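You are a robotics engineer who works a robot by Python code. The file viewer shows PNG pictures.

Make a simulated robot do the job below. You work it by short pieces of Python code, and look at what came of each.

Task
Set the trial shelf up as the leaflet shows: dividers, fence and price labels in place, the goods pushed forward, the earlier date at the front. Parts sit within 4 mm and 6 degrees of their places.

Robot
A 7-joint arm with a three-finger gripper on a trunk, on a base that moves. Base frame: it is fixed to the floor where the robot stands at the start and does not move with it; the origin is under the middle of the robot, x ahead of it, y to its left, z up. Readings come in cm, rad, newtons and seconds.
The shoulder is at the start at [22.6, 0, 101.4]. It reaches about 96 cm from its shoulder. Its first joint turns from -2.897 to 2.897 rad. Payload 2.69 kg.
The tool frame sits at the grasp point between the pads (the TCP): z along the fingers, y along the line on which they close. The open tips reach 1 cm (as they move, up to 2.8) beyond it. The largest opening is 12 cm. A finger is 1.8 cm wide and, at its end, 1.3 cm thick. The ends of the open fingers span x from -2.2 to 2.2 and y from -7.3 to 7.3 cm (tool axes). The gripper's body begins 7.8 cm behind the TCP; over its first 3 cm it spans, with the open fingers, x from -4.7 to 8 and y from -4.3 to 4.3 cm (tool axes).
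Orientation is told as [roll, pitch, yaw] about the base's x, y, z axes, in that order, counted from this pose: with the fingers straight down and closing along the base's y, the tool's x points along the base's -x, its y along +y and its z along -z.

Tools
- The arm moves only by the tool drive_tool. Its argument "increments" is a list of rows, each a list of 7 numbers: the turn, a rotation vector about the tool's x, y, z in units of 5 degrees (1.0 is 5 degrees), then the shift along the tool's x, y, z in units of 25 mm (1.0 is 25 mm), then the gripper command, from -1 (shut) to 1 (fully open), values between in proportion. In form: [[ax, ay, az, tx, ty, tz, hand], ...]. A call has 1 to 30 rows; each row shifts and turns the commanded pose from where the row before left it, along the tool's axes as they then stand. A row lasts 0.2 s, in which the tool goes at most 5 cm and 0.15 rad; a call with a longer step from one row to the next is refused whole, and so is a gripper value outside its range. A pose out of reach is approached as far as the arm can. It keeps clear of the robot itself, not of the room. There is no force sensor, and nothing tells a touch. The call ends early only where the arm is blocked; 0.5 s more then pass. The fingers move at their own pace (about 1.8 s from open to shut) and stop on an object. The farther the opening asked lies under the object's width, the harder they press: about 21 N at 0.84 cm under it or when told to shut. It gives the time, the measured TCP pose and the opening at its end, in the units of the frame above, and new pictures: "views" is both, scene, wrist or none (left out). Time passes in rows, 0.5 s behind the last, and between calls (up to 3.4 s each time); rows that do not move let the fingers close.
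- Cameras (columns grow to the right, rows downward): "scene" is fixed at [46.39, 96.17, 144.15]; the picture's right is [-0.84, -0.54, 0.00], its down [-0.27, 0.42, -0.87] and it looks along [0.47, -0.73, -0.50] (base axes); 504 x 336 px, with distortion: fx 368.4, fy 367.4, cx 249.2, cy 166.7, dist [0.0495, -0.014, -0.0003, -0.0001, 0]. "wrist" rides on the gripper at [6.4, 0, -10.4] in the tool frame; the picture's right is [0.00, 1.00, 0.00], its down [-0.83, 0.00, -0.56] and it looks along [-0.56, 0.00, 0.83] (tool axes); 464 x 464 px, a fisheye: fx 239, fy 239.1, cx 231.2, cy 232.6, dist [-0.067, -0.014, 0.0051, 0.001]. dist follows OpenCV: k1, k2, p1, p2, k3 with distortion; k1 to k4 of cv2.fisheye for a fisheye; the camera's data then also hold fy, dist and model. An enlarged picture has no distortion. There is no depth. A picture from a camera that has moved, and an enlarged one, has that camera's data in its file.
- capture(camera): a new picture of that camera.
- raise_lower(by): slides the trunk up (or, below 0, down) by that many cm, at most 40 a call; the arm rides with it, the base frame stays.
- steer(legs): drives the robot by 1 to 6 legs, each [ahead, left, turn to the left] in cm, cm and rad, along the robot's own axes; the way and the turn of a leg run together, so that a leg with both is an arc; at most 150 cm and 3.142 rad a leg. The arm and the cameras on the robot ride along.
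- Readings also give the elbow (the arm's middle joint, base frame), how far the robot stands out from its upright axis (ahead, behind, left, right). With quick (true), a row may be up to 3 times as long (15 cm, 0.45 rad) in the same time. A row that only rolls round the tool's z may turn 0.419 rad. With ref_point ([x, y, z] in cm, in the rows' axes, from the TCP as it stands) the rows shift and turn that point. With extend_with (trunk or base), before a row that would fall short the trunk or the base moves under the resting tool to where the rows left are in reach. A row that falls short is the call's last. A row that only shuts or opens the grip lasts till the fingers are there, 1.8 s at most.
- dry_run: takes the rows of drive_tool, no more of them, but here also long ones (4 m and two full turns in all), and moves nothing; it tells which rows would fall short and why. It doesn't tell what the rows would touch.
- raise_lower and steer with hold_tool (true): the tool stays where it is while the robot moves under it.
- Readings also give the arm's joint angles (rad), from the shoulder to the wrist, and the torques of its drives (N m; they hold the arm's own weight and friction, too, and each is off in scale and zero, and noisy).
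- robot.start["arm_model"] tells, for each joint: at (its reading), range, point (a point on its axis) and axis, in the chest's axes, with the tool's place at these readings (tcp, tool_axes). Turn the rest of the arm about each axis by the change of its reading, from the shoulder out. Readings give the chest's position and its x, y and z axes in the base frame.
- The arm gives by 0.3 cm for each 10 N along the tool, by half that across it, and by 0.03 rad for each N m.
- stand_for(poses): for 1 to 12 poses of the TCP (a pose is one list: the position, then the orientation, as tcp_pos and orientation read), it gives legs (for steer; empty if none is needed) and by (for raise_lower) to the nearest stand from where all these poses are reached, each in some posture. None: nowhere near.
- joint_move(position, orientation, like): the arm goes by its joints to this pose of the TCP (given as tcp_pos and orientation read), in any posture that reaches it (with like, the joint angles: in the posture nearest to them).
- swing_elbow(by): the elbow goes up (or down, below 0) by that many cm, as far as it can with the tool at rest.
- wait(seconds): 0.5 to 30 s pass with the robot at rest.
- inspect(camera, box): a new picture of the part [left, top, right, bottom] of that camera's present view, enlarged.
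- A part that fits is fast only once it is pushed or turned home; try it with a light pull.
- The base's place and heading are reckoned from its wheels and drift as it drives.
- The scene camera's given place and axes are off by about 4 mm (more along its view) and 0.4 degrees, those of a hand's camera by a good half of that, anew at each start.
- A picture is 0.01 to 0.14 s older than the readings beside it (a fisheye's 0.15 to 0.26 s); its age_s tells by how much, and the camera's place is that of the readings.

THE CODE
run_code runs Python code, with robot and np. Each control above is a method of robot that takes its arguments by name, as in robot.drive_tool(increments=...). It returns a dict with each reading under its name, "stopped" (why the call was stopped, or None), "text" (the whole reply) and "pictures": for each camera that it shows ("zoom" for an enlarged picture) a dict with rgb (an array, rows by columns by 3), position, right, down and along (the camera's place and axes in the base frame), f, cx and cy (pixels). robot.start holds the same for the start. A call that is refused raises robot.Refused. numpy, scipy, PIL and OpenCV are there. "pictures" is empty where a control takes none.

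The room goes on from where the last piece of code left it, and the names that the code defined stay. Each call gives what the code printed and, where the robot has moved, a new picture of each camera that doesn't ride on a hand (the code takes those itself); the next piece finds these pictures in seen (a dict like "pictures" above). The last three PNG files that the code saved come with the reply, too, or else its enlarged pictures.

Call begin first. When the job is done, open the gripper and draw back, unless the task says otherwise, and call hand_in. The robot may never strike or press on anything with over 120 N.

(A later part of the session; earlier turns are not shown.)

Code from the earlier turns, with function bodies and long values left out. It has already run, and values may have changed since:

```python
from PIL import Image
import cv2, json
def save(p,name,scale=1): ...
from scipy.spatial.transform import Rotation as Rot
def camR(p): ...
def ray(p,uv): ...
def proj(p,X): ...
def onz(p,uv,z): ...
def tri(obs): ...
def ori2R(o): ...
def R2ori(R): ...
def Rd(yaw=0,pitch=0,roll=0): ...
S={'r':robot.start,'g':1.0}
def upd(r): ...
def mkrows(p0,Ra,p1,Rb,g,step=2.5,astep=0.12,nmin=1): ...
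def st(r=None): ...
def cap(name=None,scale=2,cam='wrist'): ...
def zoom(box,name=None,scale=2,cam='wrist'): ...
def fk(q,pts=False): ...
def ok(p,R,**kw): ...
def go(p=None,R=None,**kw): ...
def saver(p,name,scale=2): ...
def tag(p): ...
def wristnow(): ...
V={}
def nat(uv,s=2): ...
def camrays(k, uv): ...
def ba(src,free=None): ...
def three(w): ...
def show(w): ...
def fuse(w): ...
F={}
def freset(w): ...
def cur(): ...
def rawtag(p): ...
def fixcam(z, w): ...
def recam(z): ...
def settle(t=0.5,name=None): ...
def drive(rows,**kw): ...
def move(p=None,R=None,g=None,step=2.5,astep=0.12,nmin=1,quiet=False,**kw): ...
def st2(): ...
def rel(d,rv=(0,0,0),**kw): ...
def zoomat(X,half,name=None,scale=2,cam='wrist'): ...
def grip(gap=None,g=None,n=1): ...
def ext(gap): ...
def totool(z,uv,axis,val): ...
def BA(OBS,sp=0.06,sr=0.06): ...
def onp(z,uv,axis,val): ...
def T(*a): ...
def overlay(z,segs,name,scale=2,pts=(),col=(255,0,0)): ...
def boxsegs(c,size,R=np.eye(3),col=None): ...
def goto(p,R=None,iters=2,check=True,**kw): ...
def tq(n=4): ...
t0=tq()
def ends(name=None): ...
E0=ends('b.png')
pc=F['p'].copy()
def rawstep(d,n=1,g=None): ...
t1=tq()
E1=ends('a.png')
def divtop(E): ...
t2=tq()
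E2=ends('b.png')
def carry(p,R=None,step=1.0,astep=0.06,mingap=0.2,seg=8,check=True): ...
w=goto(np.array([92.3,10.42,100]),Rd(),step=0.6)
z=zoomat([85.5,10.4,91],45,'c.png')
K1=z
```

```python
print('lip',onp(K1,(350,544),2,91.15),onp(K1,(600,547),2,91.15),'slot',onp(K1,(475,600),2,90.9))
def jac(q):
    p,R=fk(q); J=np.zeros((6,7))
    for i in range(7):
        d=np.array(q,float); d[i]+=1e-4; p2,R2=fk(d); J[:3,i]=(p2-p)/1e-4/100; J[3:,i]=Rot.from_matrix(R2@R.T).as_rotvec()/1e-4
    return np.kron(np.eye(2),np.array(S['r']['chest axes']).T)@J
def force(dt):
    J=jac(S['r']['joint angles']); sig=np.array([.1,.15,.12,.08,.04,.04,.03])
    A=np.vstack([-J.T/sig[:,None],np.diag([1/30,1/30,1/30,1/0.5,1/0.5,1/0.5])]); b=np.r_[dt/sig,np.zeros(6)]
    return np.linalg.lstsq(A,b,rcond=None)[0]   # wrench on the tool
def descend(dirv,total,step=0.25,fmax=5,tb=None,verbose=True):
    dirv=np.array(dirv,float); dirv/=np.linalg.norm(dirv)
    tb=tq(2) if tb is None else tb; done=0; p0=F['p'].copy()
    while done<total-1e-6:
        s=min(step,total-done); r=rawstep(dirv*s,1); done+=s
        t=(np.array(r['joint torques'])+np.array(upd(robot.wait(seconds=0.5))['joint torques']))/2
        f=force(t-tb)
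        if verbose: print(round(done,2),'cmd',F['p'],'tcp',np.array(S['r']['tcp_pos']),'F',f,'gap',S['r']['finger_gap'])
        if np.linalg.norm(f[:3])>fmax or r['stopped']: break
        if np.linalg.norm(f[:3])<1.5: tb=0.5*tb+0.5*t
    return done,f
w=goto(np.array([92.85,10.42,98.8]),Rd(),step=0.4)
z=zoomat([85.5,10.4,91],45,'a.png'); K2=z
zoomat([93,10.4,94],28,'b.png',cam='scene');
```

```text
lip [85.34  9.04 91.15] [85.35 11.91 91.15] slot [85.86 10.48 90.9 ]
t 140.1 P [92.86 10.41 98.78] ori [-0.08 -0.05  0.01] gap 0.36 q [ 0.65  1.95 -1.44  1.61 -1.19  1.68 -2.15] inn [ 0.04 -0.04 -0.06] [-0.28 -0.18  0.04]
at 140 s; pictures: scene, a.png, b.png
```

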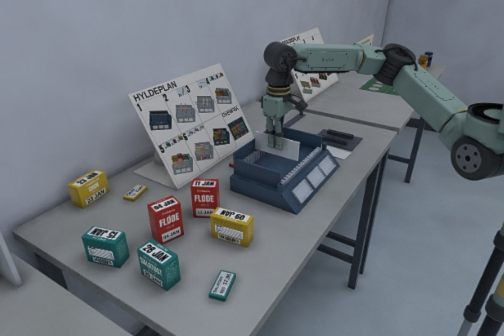

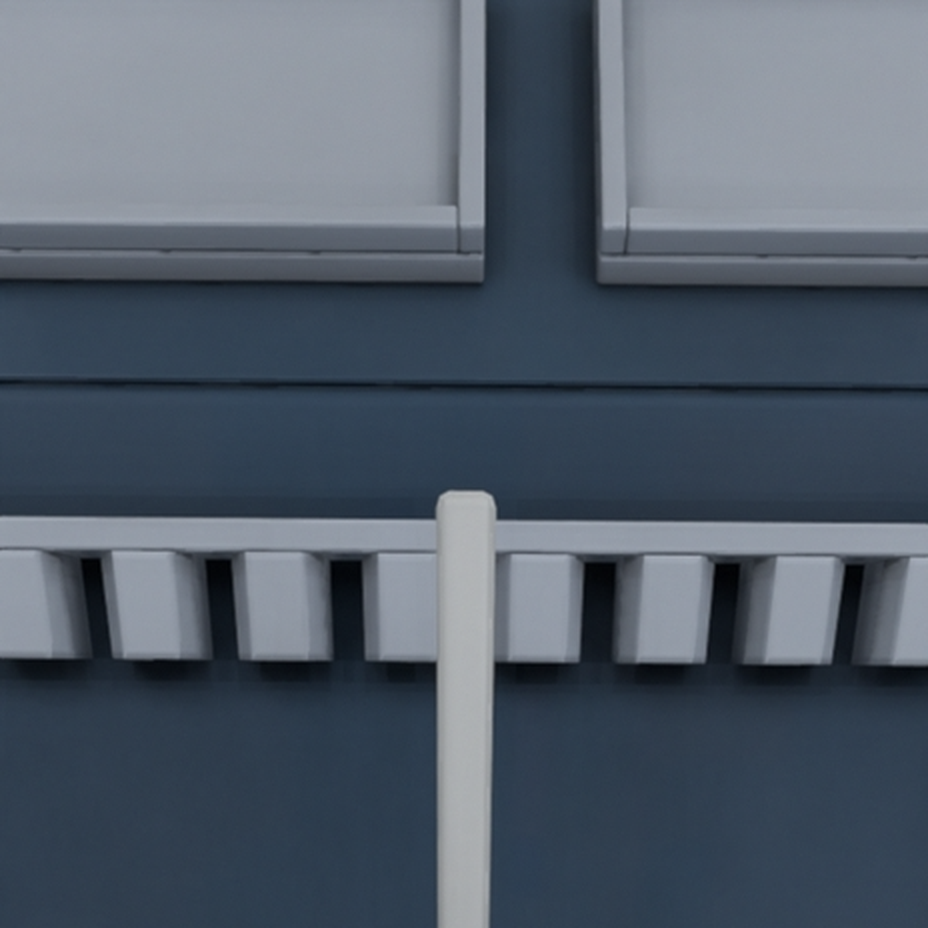

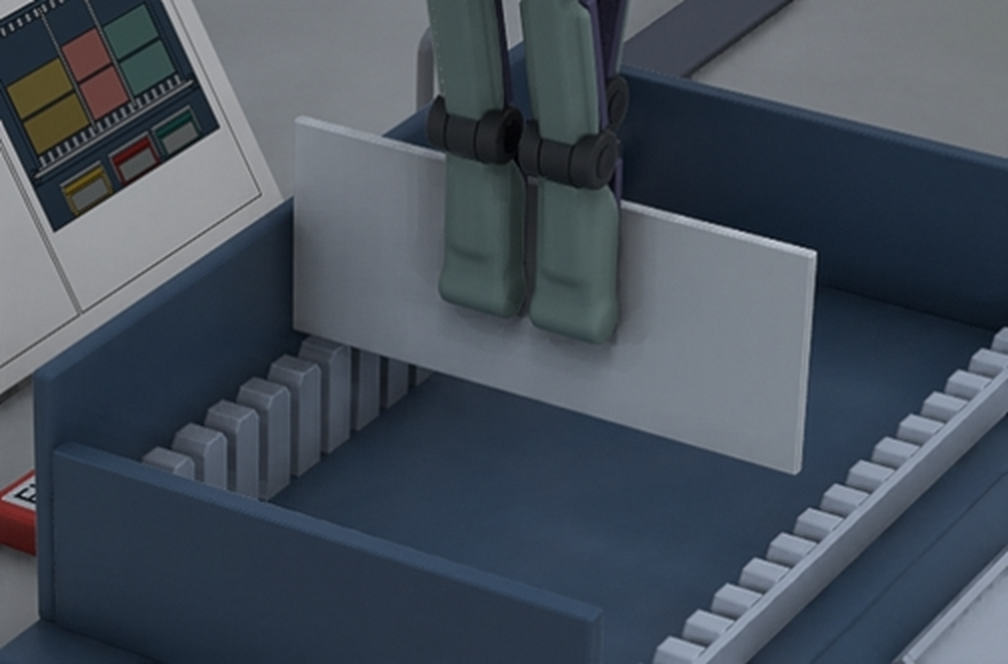

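```python
print('lip',onp(K2,(345,554),2,91.15),'slot',onp(K2,(473,600),2,90.9))
rawstep([-0.03,0.06,0]); settle()
d,f=descend([0,0,-1],4.0,0.3,5)
w=settle(); st2()
zoomat([85.5,10.4,91],45,'a.png'); zoomat([93,10.4,92],28,'b.png',cam='scene');
```

```text
lip [85.37  9.07 91.15] slot [85.77 10.51 90.9 ]
0.3 cmd [92.83 10.48 98.49] tcp [92.79 10.46 98.46] F [ 0.27  0.28  0.12 -0.1   0.07  0.02] gap 0.36
0.6 cmd [92.83 10.48 98.19] tcp [92.76 10.56 98.19] F [-0.6  -0.78 -0.3   0.17 -0.12  0.02] gap 0.36
0.9 cmd [92.83 10.48 97.89] tcp [92.75 10.57 97.68] F [-0.36  0.21  0.04 -0.05 -0.12 -0.02] gap 0.36
1.2 cmd [92.83 10.48 97.59] tcp [92.75 10.45 97.47] F [ 0.12 -0.45 -0.31  0.07  0.04 -0.  ] gap 0.36
1.5 cmd [92.83 10.48 97.29] tcp [92.71 10.67 97.32] F [ 0.78 -1.19  0.16 -0.05  0.19 -0.06] gap 0.36
1.8 cmd [92.83 10.48 96.99] tcp [92.76 10.52 96.9 ] F [ 0.91  0.7   0.87 -0.14  0.21 -0.01] gap 0.36
2.1 cmd [92.83 10.48 96.69] tcp [92.78 10.59 96.6 ] F [-0.28  0.06 -0.05  0.09 -0.08  0.05] gap 0.36
2.4 cmd [92.83 10.48 96.39] tcp [92.83 10.6  96.32] F [ 0.44  0.65  0.17 -0.09  0.11 -0.02] gap 0.36
2.7 cmd [92.83 10.48 96.09] tcp [92.81 10.59 96.07] F [-0.48 -0.13 -0.61  0.06 -0.12  0.01] gap 0.36
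3.0 cmd [92.83 10.48 95.79] tcp [92.73 10.44 95.74] F [ 1.41  0.74 -0.14 -0.21  0.37  0.  ] gap 0.36
3.3 cmd [92.83 10.48 95.49] tcp [92.79 10.5  95.58] F [ 0.83  0.    0.3  -0.02  0.22 -0.01] gap 0.36
3.6 cmd [92.83 10.48 95.19] tcp [92.81 10.63 95.3 ] F [ 0.27  0.18  0.75 -0.03  0.04 -0.01] gap 0.36
3.9 cmd [92.83 10.48 94.89] tcp [92.81 10.63 95.29] F [ 0.02 -0.73  6.42  0.14 -0.06  0.02] gap 0.36
innovation [-0.07  0.07  0.37] [-0.11 -0.07 -0.04]
t 155.5 P [92.76 10.55 95.26] ori [-0.23 -0.16 -0.03] gap 0.36 q [ 0.66  1.9  -1.48  1.66 -1.24  1.63 -2.12] inn [-0.07  0.07  0.37] [-0.11 -0.07 -0.04]
at 156 s; pictures: scene, a.png, b.png
```

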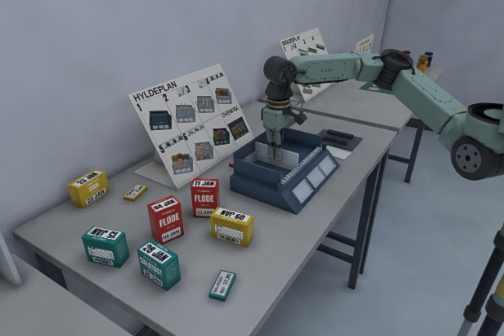

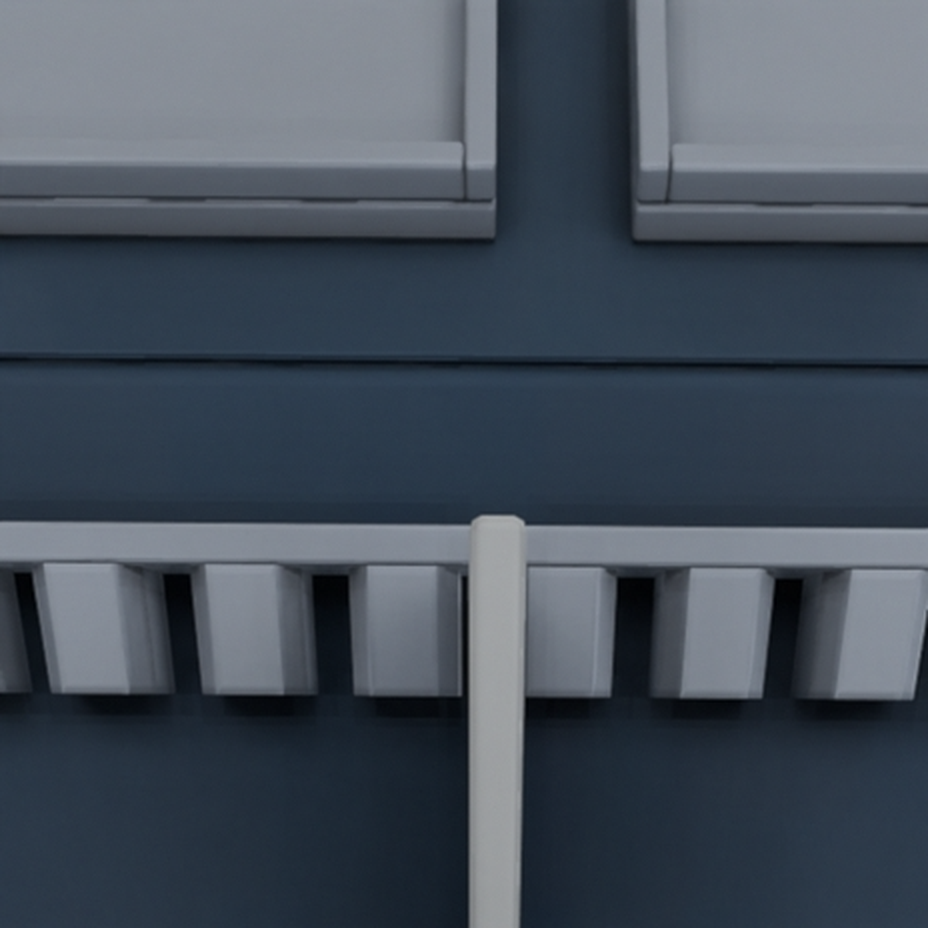

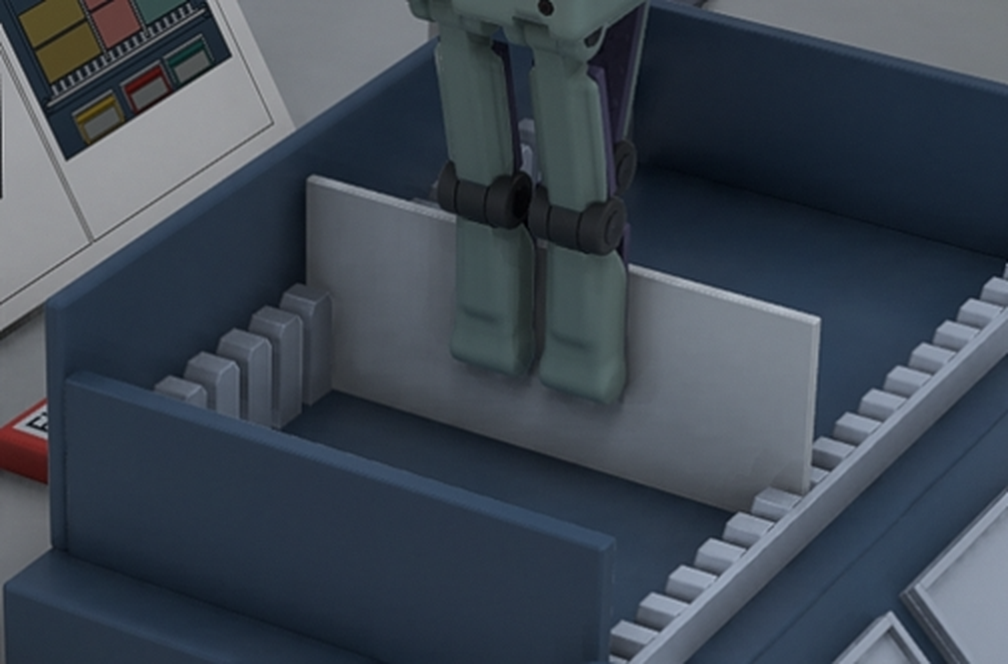

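```python
tb=tq(2); rawstep([0,0,-0.25],2); print(force(tq(2)-tb),S['r']['tcp_pos'])
rawstep([0,0,0.55],3); print(force(tq(2)-tb),S['r']['tcp_pos'])
w=settle(); 
w=grip(2.0); w=rel([0,0,8],step=1.5)
w=go([90,7,104],Rd(),g=1); save(w,'a.png',2)
zoomat([93,10.4,92],28,'b.png',cam='scene');
```

```text
[ 2.32 -1.86  6.72 -0.13  0.2   0.02] [92.79, 10.65, 95.28]
[-1.53 -2.17 -4.22 -0.11 -0.12 -0.02] [92.79, 10.65, 95.29]
innovation [-0.09 -0.01 -0.35] [-0.19 -0.01  0.06]
innovation [ 0.07 -0.03 -0.15] [ 0.42  0.23 -0.09]
t 163.9 P [ 92.69  10.45 103.14] ori [-0.05  0.06 -0.02] gap 2.02 q [ 0.64  2.01 -1.4   1.54 -1.13  1.74 -2.17] inn [-0.06 -0.08  0.12] [-0.07 -0.02  0.05]
t 165.7 P [ 90.03   7.06 103.98] ori [-0.04 -0.1  -0.01] gap 11.99 q [ 0.77  2.01 -1.33  1.65 -1.11  1.75 -2.17] inn [ 0.04  0.1  -0.04] [-0.06 -0.15 -0.02]
at 166 s; pictures: scene, a.png, b.png
```

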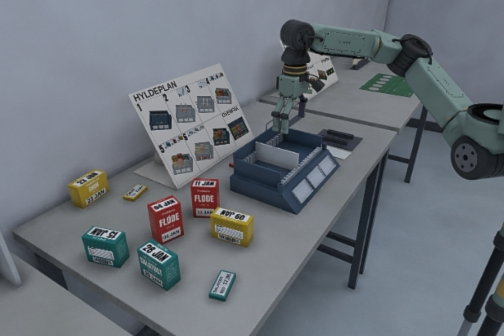

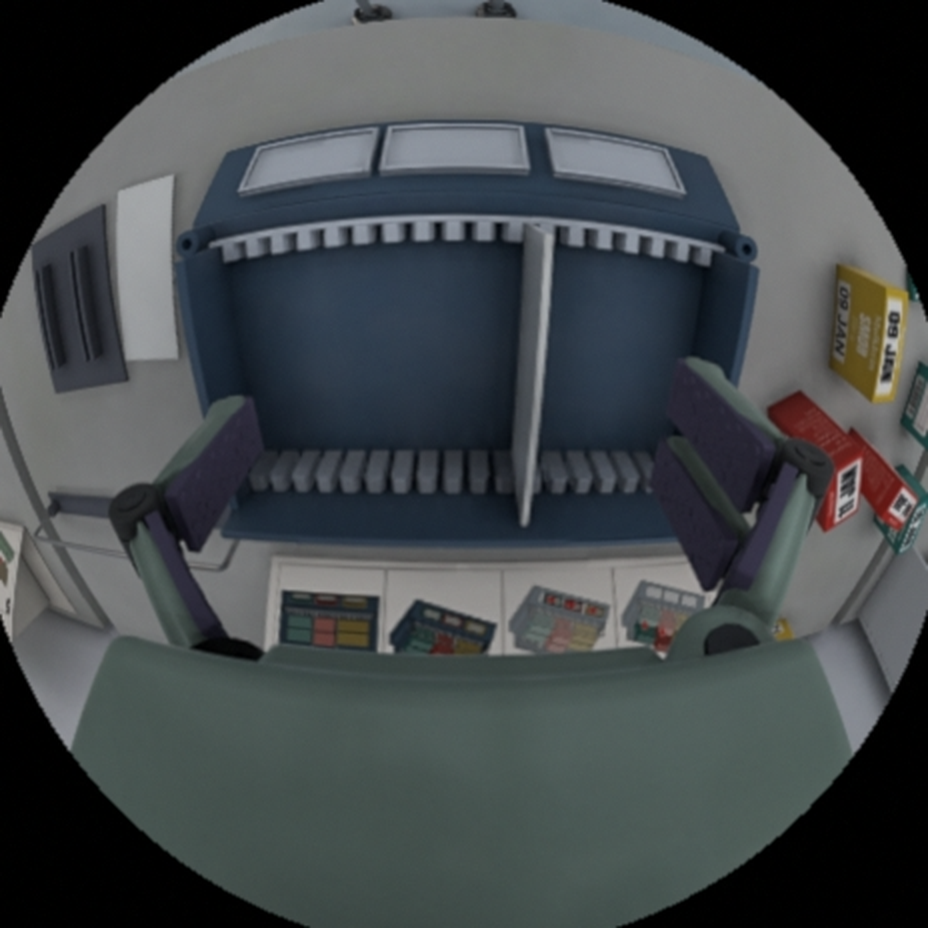

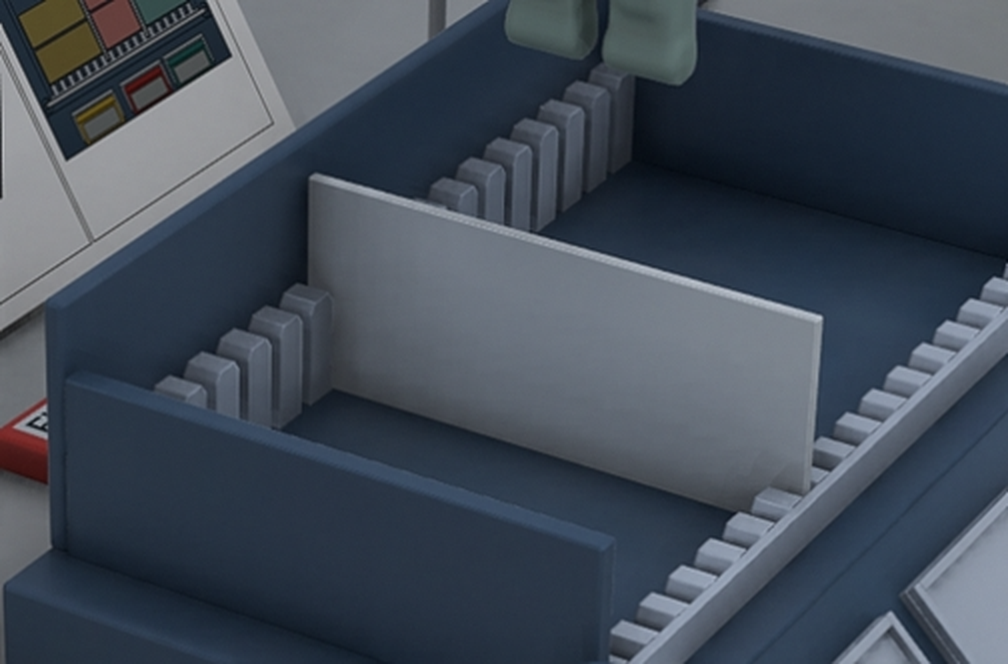

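```python
ZT=84.9
print('edge',onp(V['F2'],(100,372),2,ZT),onp(V['F2'],(800,376),2,ZT),onp(V['A1'],(100,15),2,ZT),onp(V['A1'],(850,20),2,ZT),onp(V['B1'],(150,480),2,ZT),onp(V['C1'],(100,802),2,ZT),onp(V['J'],(464,37),2,ZT))
print('rack corner',onp(V['J1'],(201,300),2,85.4),onp(V['J1'],(274,885),2,85.4))
go([86.43,-16.52,102],Rd(yaw=-5.5),g=2/6-1)
w=goto(np.array([86.43,-16.52,89.0]),Rd(yaw=-5.5),step=1.5)
save(w,'a.png',2)
d,f=descend([0,0,-1],1.5,0.2,3.5)
```

```text
edge [ 70.42 -13.58  84.9 ] [70.42 14.56 84.9 ] [70.36 11.11 84.9 ] [70.33 29.64 84.9 ] [70.51 21.42 84.9 ] [70.57 36.67 84.9 ] [ 70.46 -13.88  84.9 ]
rack corner [ 79.36 -20.56  85.4 ] [ 95.15 -20.56  85.4 ]
t 168.6 P [ 86.21 -16.45 101.93] ori [-0.19 -0.1  -5.36] gap 1.96 q [ 1.28  1.89 -1.26  1.74 -1.2   1.81 -2.5 ] inn [-0.24  0.08 -0.08] [-0.21 -0.09  0.15]
t 172.9 P [ 86.45 -16.52  89.01] ori [-0.    0.07 -5.55] gap 1.96 q [ 1.31  1.72 -1.45  1.88 -1.39  1.65 -2.46] inn [ 0.05 -0.01  0.03] [ 0.01  0.18 -0.13]
0.2 cmd [ 86.45 -16.52  88.81] tcp [ 86.48 -16.47  88.72] F [-0.22 -0.38 -0.1   0.12 -0.06  0.  ] gap 1.96
0.4 cmd [ 86.45 -16.52  88.61] tcp [ 86.43 -16.5   88.48] F [ 1.32 -0.28  0.05  0.07  0.33 -0.01] gap 1.96
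0.6 cmd [ 86.45 -16.52  88.41] tcp [ 86.56 -16.56  88.39] F [ 0.16 -0.1  -0.28  0.02  0.05  0.01] gap 1.96
0.8 cmd [ 86.45 -16.52  88.21] tcp [ 86.35 -16.43  88.11] F [ 0.61 -0.06  1.88  0.01  0.2  -0.03] gap 1.96
1.0 cmd [ 86.45 -16.52  88.01] tcp [ 86.5  -16.37  88.18] F [ 0.93 -0.58  5.34 -0.    0.17  0.01] gap 1.96
at 179 s; pictures: scene, a.png
```

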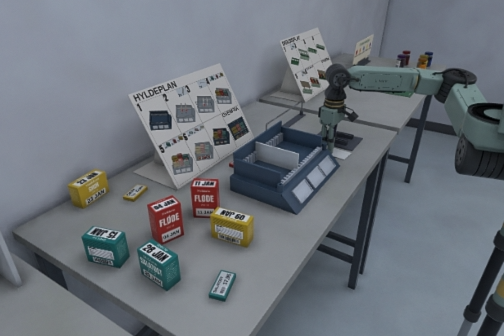

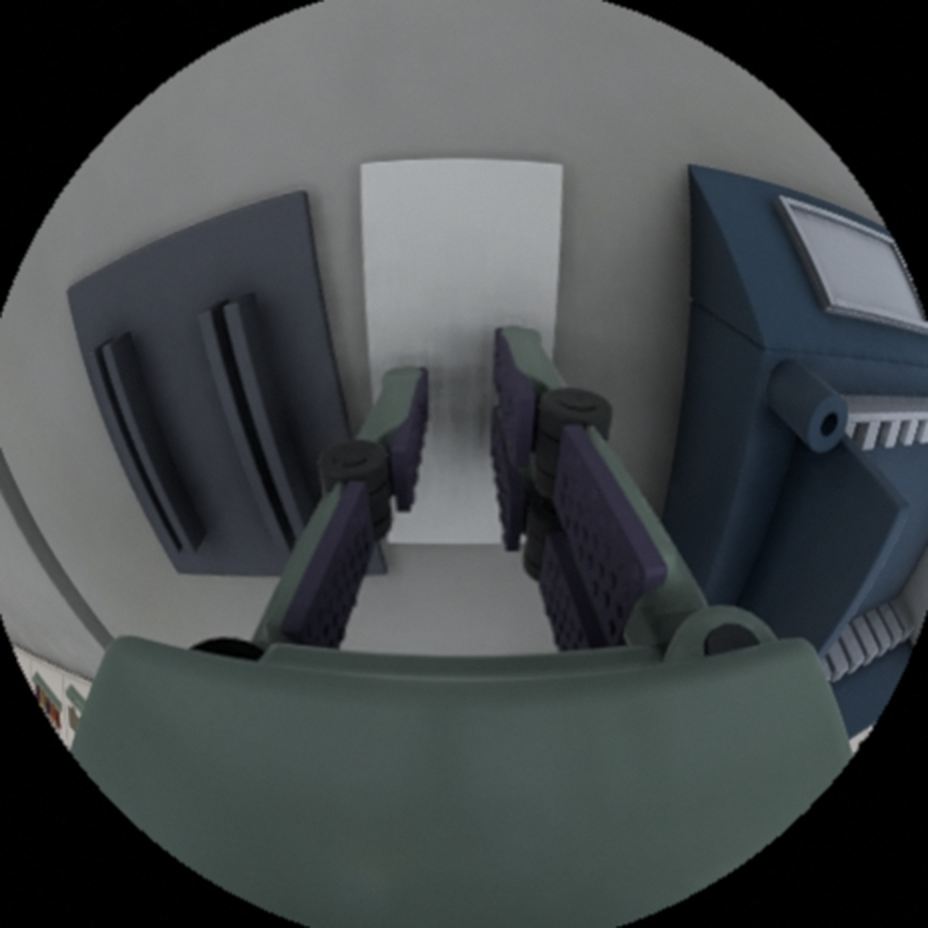

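```python
def rawmove(d,rv=(0,0,0),n=5,g=None):
    p0,Ra=cur(); g=S['g'] if g is None else g; S['g']=g
    return drive(mkrows(p0,Ra,p0+np.array(d,float),Rot.from_rotvec(np.radians(rv)).as_matrix()@Ra,g,2.5,0.12,n))
rawmove([-1.5,1.6,0],n=8)
w=settle(name='a.png'); st2()
```

```text
t 181.6 P [ 84.97 -14.92  88.08] ori [-0.03  0.03 -5.66] gap 1.96 q [ 1.32  1.71 -1.45  1.96 -1.39  1.63 -2.4 ] inn [0.03 0.   0.13] [-0.04 -0.05 -0.19]
at 182 s; pictures: scene, a.png
```

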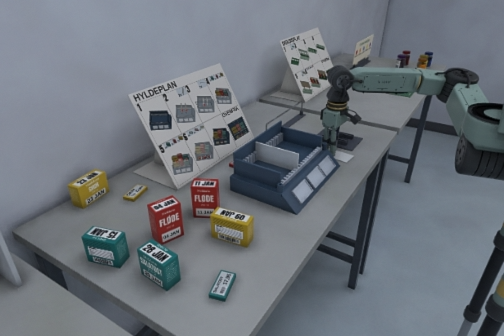

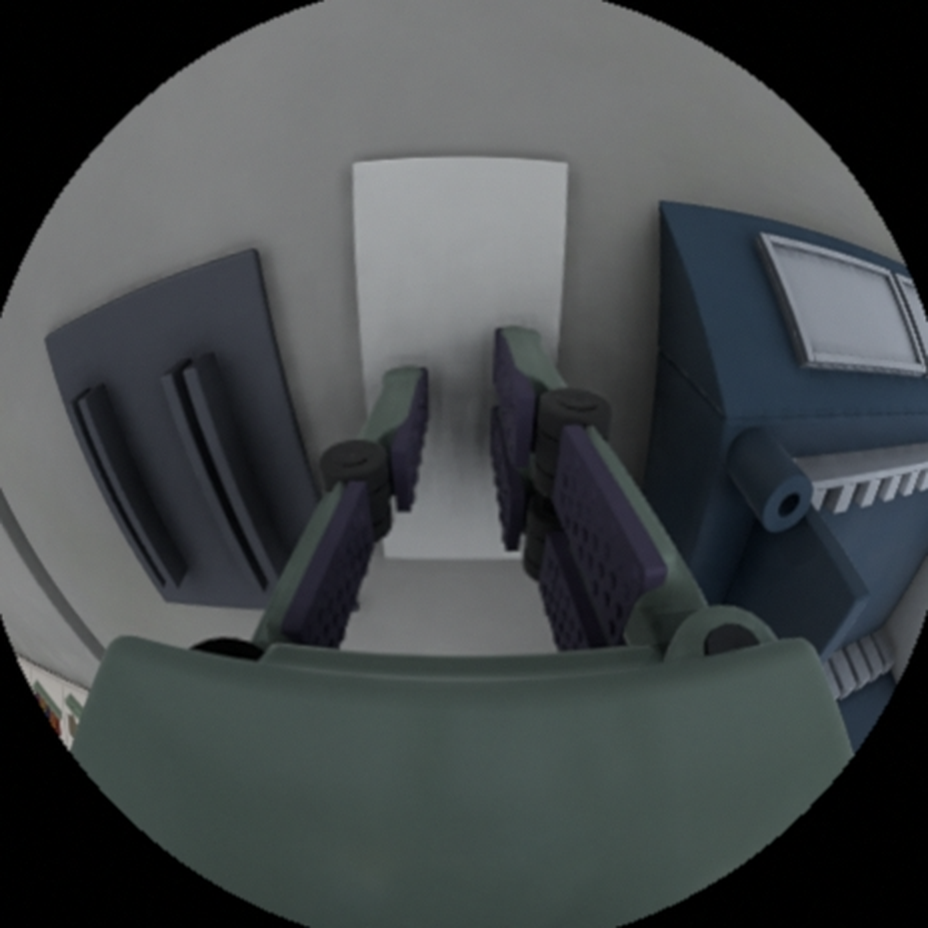

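```python
print(ok([72.8,-14.5,88.05],Rd(yaw=-5.5)), ok([72.8,-14.5,88.05],Rd(yaw=-90)))
rawmove([-6,0.3,0],n=14); w=settle(); st2(); a=w['rgb']
rawmove([-6.1,0.1,0],n=14); w=settle(); st2()
Image.fromarray(np.hstack([a,w['rgb']]).astype(np.uint8)).save('a.png')
```

```text
every row is in reach every row is in reach
t 185.2 P [ 78.95 -14.65  88.12] ori [ 0.02 -0.06 -5.65] gap 1.96 q [ 1.47  1.71 -1.41  2.15 -1.37  1.62 -2.34] inn [-0.03 -0.05  0.06] [ 0.05 -0.15  0.02]
t 188.8 P [ 72.9  -14.54  88.14] ori [ 0.03 -0.09 -5.65] gap 1.96 q [ 1.62  1.71 -1.36  2.33 -1.33  1.62 -2.32] inn [0.09 0.02 0.03] [ 0.01 -0.04 -0.01]
at 189 s; pictures: scene, a.png
```

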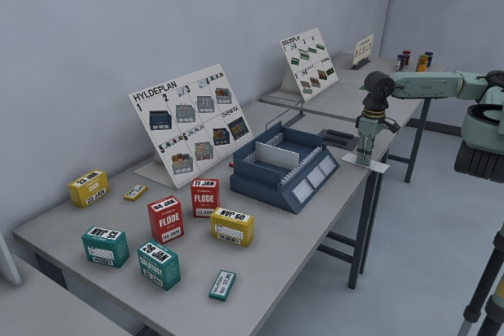

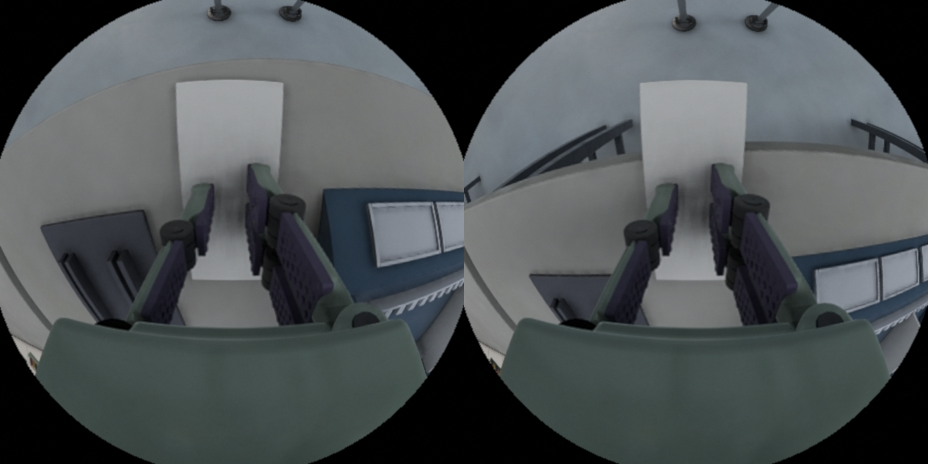

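```python
rawmove([0,0,0],(0,0,-42),n=16); w=settle(); st2(); a=w['rgb']
rawmove([0,0,0],(0,0,-42.3),n=16); w=settle(); st2()
Image.fromarray(np.hstack([a,w['rgb']]).astype(np.uint8)).save('a.png')
```

```text
innovation [-0.1  -0.15 -0.01] [ 0.06 -0.11  0.44]
t 192.8 P [ 72.8  -14.68  88.13] ori [  0.15  -0.11 -47.22] gap 1.93 q [ 1.64  1.78 -1.39  2.33 -1.29  1.55 -1.62] inn [-0.1  -0.15 -0.01] [ 0.06 -0.11  0.44]
t 196.7 P [ 72.88 -14.66  88.1 ] ori [  0.17  -0.1  -89.48] gap 1.93 q [ 1.66  1.87 -1.43  2.33 -1.26  1.46 -0.9 ] inn [ 0.09  0.03 -0.03] [ 0.02 -0.02  0.04]
at 197 s; pictures: scene, a.png
```

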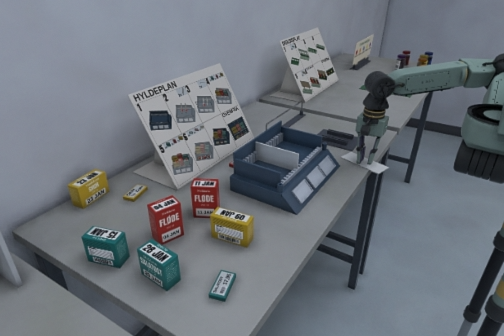

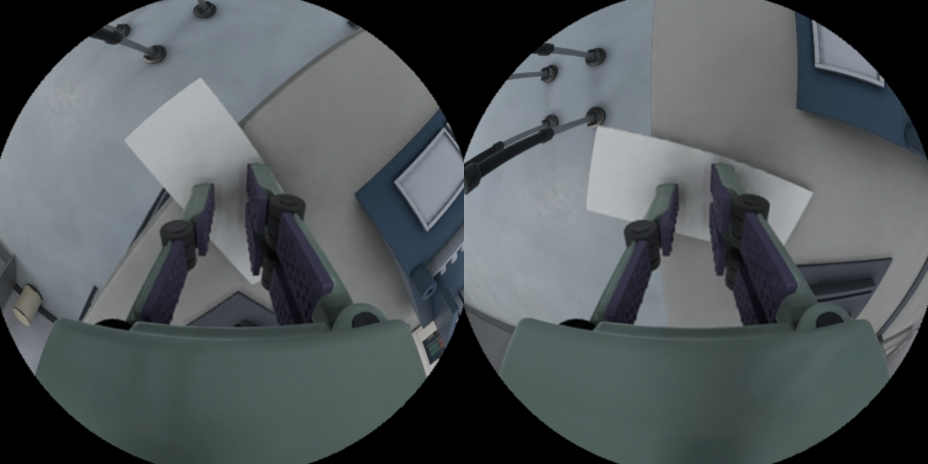

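```python
w=rel([0,0,3],step=0.7)
w=go([76,-15,98],Rd(yaw=-15),g=0.5); save(w,'a.png',2)
V['K1']=zoomat([73,-14.5,85.3],80,'b.png')
```

```text
t 198.6 P [ 72.93 -14.65  91.06] ori [  0.18  -0.11 -89.47] gap 1.93 q [ 1.66  1.9  -1.35  2.3  -1.19  1.51 -0.92] inn [ 0.1   0.03 -0.08] [-0.03 -0.02  0.02]
t 201.7 P [ 76.   -14.92  97.83] ori [  0.06   0.18 -15.19] gap 8.98 q [ 1.54  1.83 -1.19  2.13 -1.14  1.74 -2.2 ] inn [-0.    0.09 -0.18] [ 0.11  0.17 -0.2 ]
at 202 s; pictures: scene, a.png, b.png
```

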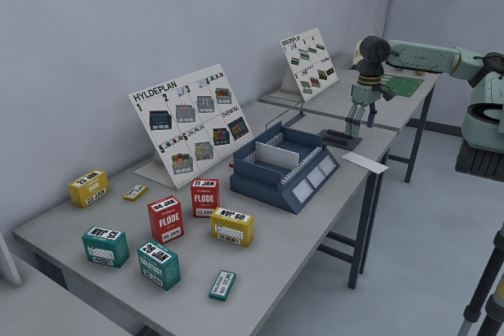

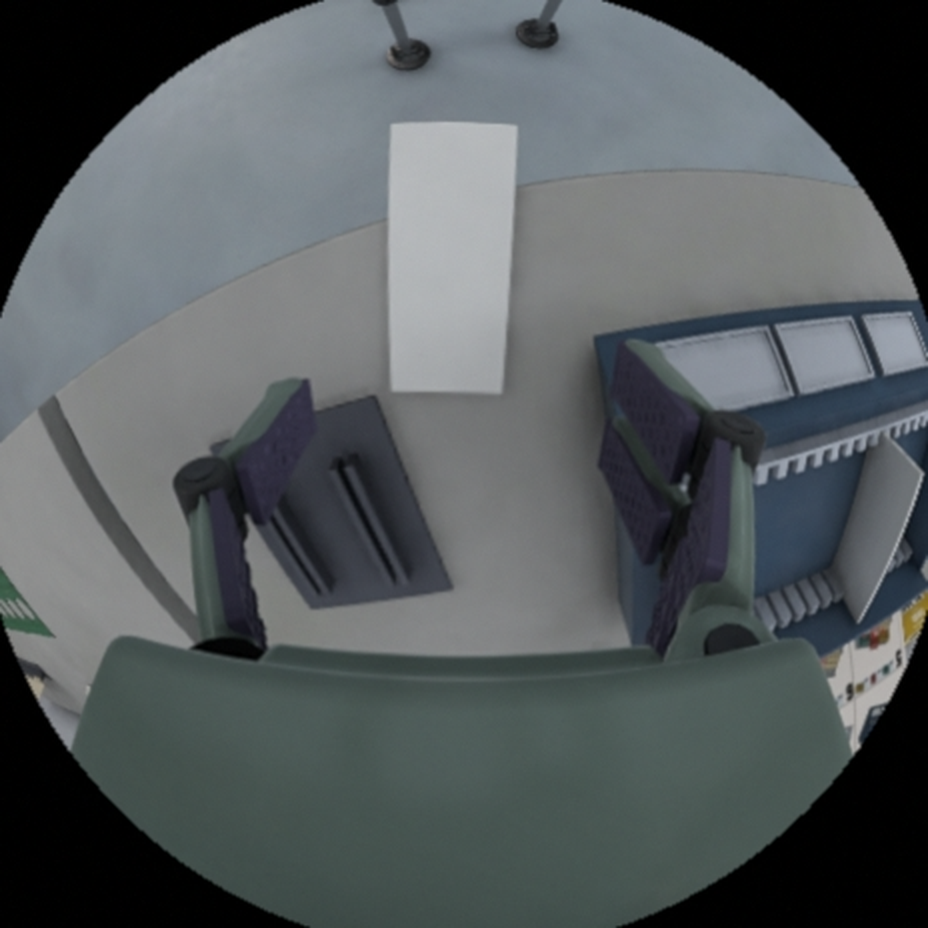

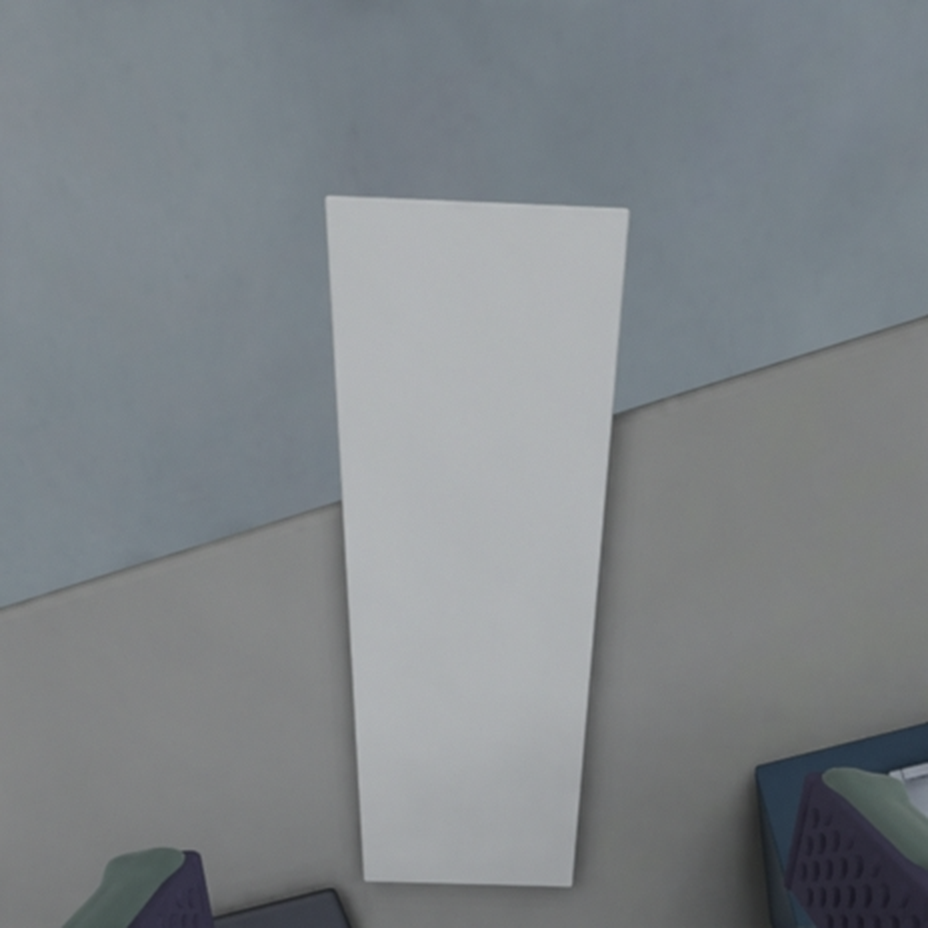

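```python
C=np.array([onp(V['K1'],u,2,85.33) for u in [(326,196),(629,209),(573,887),(364,881)]]); print(C)
c=C.mean(0); ax=(C[2]+C[3]-C[0]-C[1])/2; yaw=np.degrees(np.arctan2(ax[1],ax[0])); print(c,yaw,np.linalg.norm(ax),np.linalg.norm(C[1]-C[0]),np.linalg.norm(C[3]-C[2]))
gp=c+ax/np.linalg.norm(ax)*0.5
grip(6.9)
w=goto(np.array([gp[0],gp[1],88.6]),Rd(yaw=yaw),step=1.5); save(w,'a.png',2)
d,f=descend([0,0,-1],1.3,0.15,2.5)
```

```text
[[ 65.37 -15.45  85.33]
 [ 67.06  -9.8   85.33]
 [ 80.92 -13.89  85.33]
 [ 79.21 -19.6   85.33]]
[ 73.14 -14.69  85.33] -16.57118933624509 14.449361927107057 5.888690159381305 5.966004641232698
innovation [ 0.04 -0.17 -0.04] [0.09 0.21 0.35]
innovation [-0.14  0.04  0.05] [-0.41 -0.06 -0.13]
innovation [ 0.09 -0.08  0.1 ] [ 0.3  -0.31 -0.21]
t 207.4 P [ 73.71 -14.91  88.7 ] ori [  0.38  -0.21 -16.78] gap 6.93 q [ 1.61  1.73 -1.37  2.3  -1.32  1.61 -2.14] inn [ 0.09 -0.08  0.1 ] [ 0.3  -0.31 -0.21]
0.15 cmd [ 73.71 -14.91  88.55] tcp [ 73.56 -14.78  88.52] F [ 0.75  0.32  0.86 -0.1   0.21 -0.03] gap 6.93
0.3 cmd [ 73.71 -14.91  88.4 ] tcp [ 73.36 -14.81  88.38] F [ 0.82 -0.2   0.06  0.03  0.25  0.  ] gap 6.93
0.45 cmd [ 73.71 -14.91  88.25] tcp [ 73.66 -14.85  88.2 ] F [ 0.89 -0.11 -0.22  0.04  0.21  0.03] gap 6.93
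0.6 cmd [ 73.71 -14.91  88.1 ] tcp [ 73.53 -14.76  88.01] F [ 0.06 -0.13  0.38  0.03  0.02 -0.02] gap 6.93
0.75 cmd [ 73.71 -14.91  87.95] tcp [ 73.58 -14.81  87.83] F [ 0.57 -0.08  0.18  0.01  0.12  0.01] gap 6.93
0.9 cmd [ 73.71 -14.91  87.8 ] tcp [ 73.61 -14.92  87.65] F [ 0.59 -0.18 -0.46  0.04  0.13  0.01] gap 6.93
1.05 cmd [ 73.71 -14.91  87.65] tcp [ 73.56 -14.72  87.51] F [-0.17 -1.24  0.67  0.12 -0.27  0.04] gap 6.93
1.2 cmd [ 73.71 -14.91  87.5 ] tcp [ 73.56 -14.71  87.5 ] F [-0.92 -0.1   3.    0.03 -0.14  0.06] gap 6.93
at 216 s; pictures: scene, a.png
```

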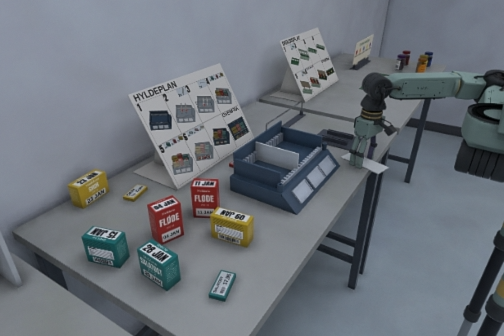

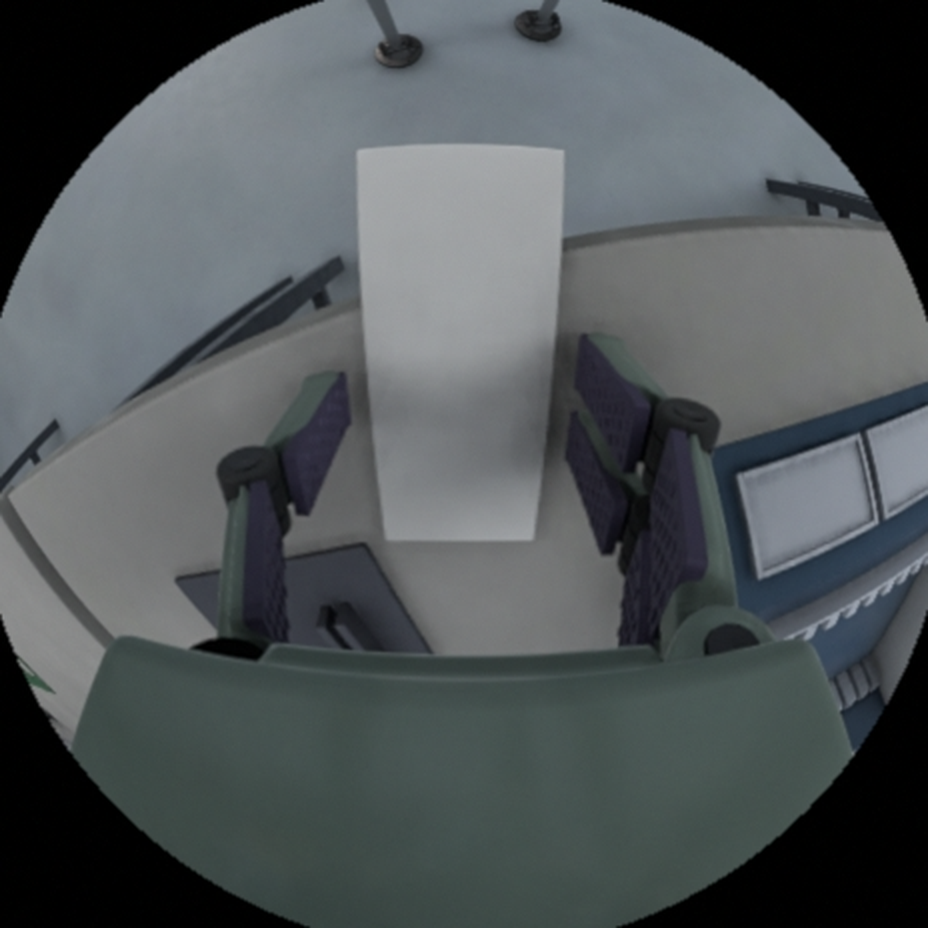

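```python
rawstep([0,0,0.3]); w=settle(); st2()
w=grip(5.55); print(w['gap']); a=w['rgb']
p0,Ra=cur(); y0=np.degrees(R2ori(Ra))[2]
rawmove([-0.2,0.2,0],(0,0,-35),n=14); w=settle(); st2()
Image.fromarray(np.hstack([a,w['rgb']]).astype(np.uint8)).save('a.png')
```

```text
t 217.4 P [ 73.61 -14.79  87.73] ori [  0.37  -0.22 -16.78] gap 6.93 q [ 1.61  1.72 -1.39  2.31 -1.34  1.6  -2.14] inn [-0.16  0.17 -0.11] [-0.02 -0.01  0.01]
5.99
t 222.5 P [ 73.43 -14.53  87.71] ori [  0.36  -0.19 -51.7 ] gap 5.99 q [ 1.62  1.78 -1.41  2.32 -1.32  1.54 -1.53] inn [ 0.03  0.08 -0.02] [0.01 0.03 0.1 ]
at 222 s; pictures: scene, a.png
```

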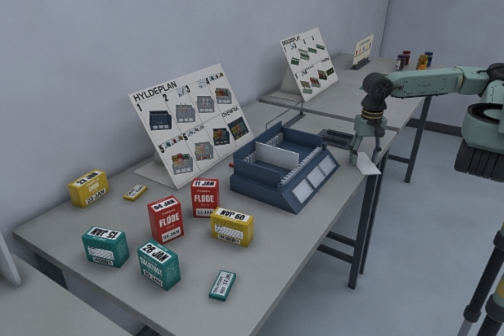

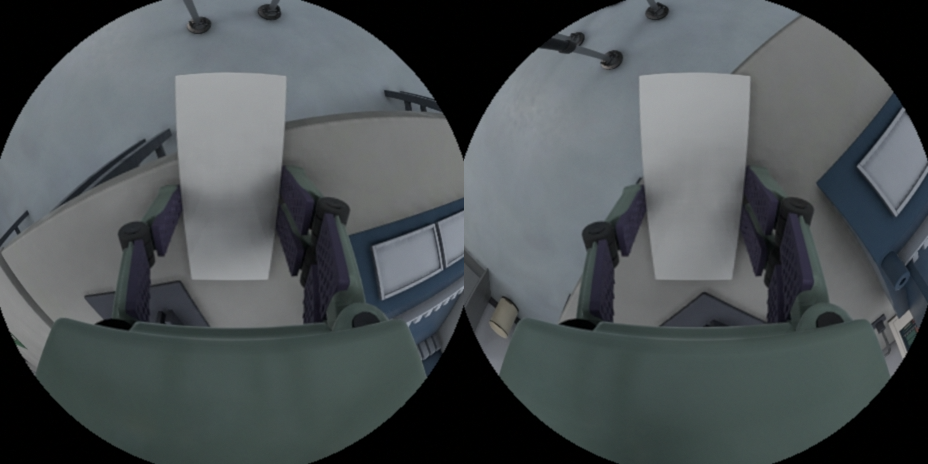

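```python
rawmove([-0.4,0,0],(0,0,-38.3),n=14); w=settle(); st2()
rawmove([71.4-F['p'][0],0,0],n=6); w=settle(name='a.png'); st2()
z=zoomat(F['p']+[0,5,-2.5],70,'b.png'); V['L1']=z
```

```text
t 226.0 P [ 72.95 -14.61  87.78] ori [  0.2   -0.27 -90.1 ] gap 5.99 q [ 1.65  1.85 -1.44  2.33 -1.28  1.47 -0.88] inn [-0.1  -0.09  0.08] [-0.1   0.17 -0.12]
t 228.0 P [ 71.44 -14.58  87.79] ori [  0.2   -0.29 -90.12] gap 5.99 q [ 1.69  1.85 -1.42  2.38 -1.28  1.47 -0.88] inn [0.07 0.06 0.03] [-0.03 -0.   -0.04]
at 228 s; pictures: scene, a.png, b.png
```

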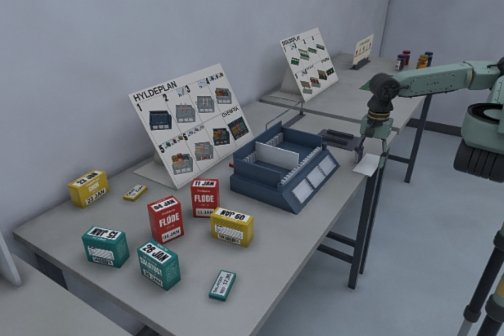

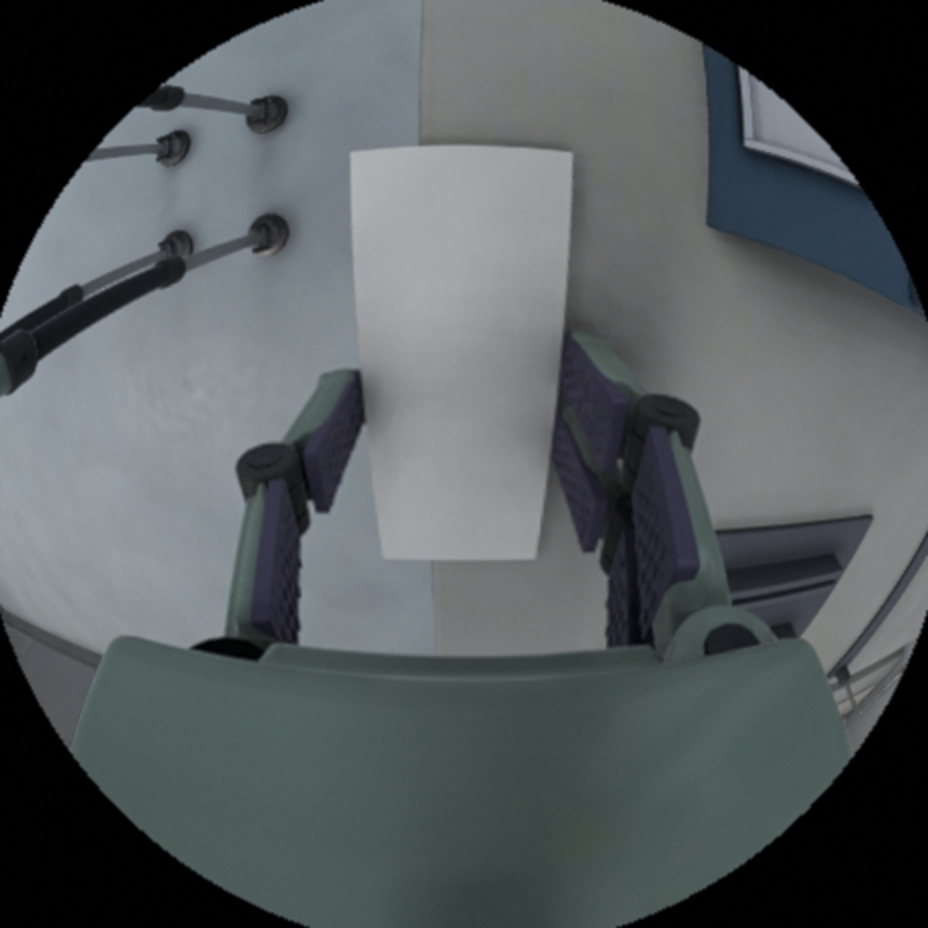

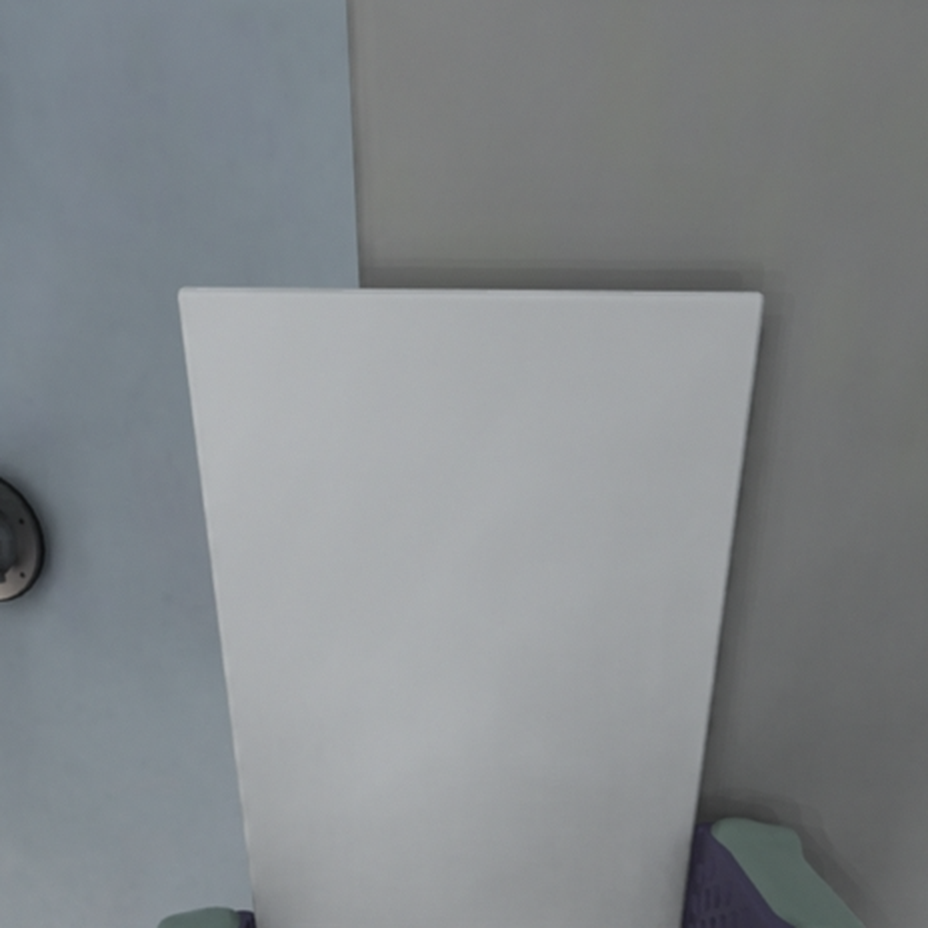

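```python
rawmove([-0.3,0,0],n=3); w=settle()
w=grip(7.5); w=rel([0,0,9],step=1.2); save(w,'a.png',2)
V['L2']=zoomat([71,-14,85.3],80,'b.png')
RH=Rot.from_euler('y',-90,degrees=True).as_matrix()@Rd(yaw=-90); print(RH, np.degrees(R2ori(RH)))
poses=[[67.5,-14.2,85.2]+list(R2ori(RH)),[62,-14.2,85.2]+list(R2ori(RH)),[66,-14.2,100]+list(R2ori(RH))]
print(robot.stand_for(poses=[[float(x) for x in p] for p in poses])['text'])
```

```text
t 233.0 P [ 71.08 -14.43  96.72] ori [  0.2   -0.23 -90.1 ] gap 7.49 q [ 1.72  1.94 -1.19  2.29 -1.05  1.59 -0.93] inn [-0.12  0.22 -0.11] [0.09 0.01 0.02]
[[-0.  0.  1.]
 [ 1.  0.  0.]
 [-0.  1. -0.]] [ 90.   0. -90.]
legs: [[0.0, 15.0, 0.0]]
by: 0.0
at 233 s; pictures: scene, a.png, b.png
```

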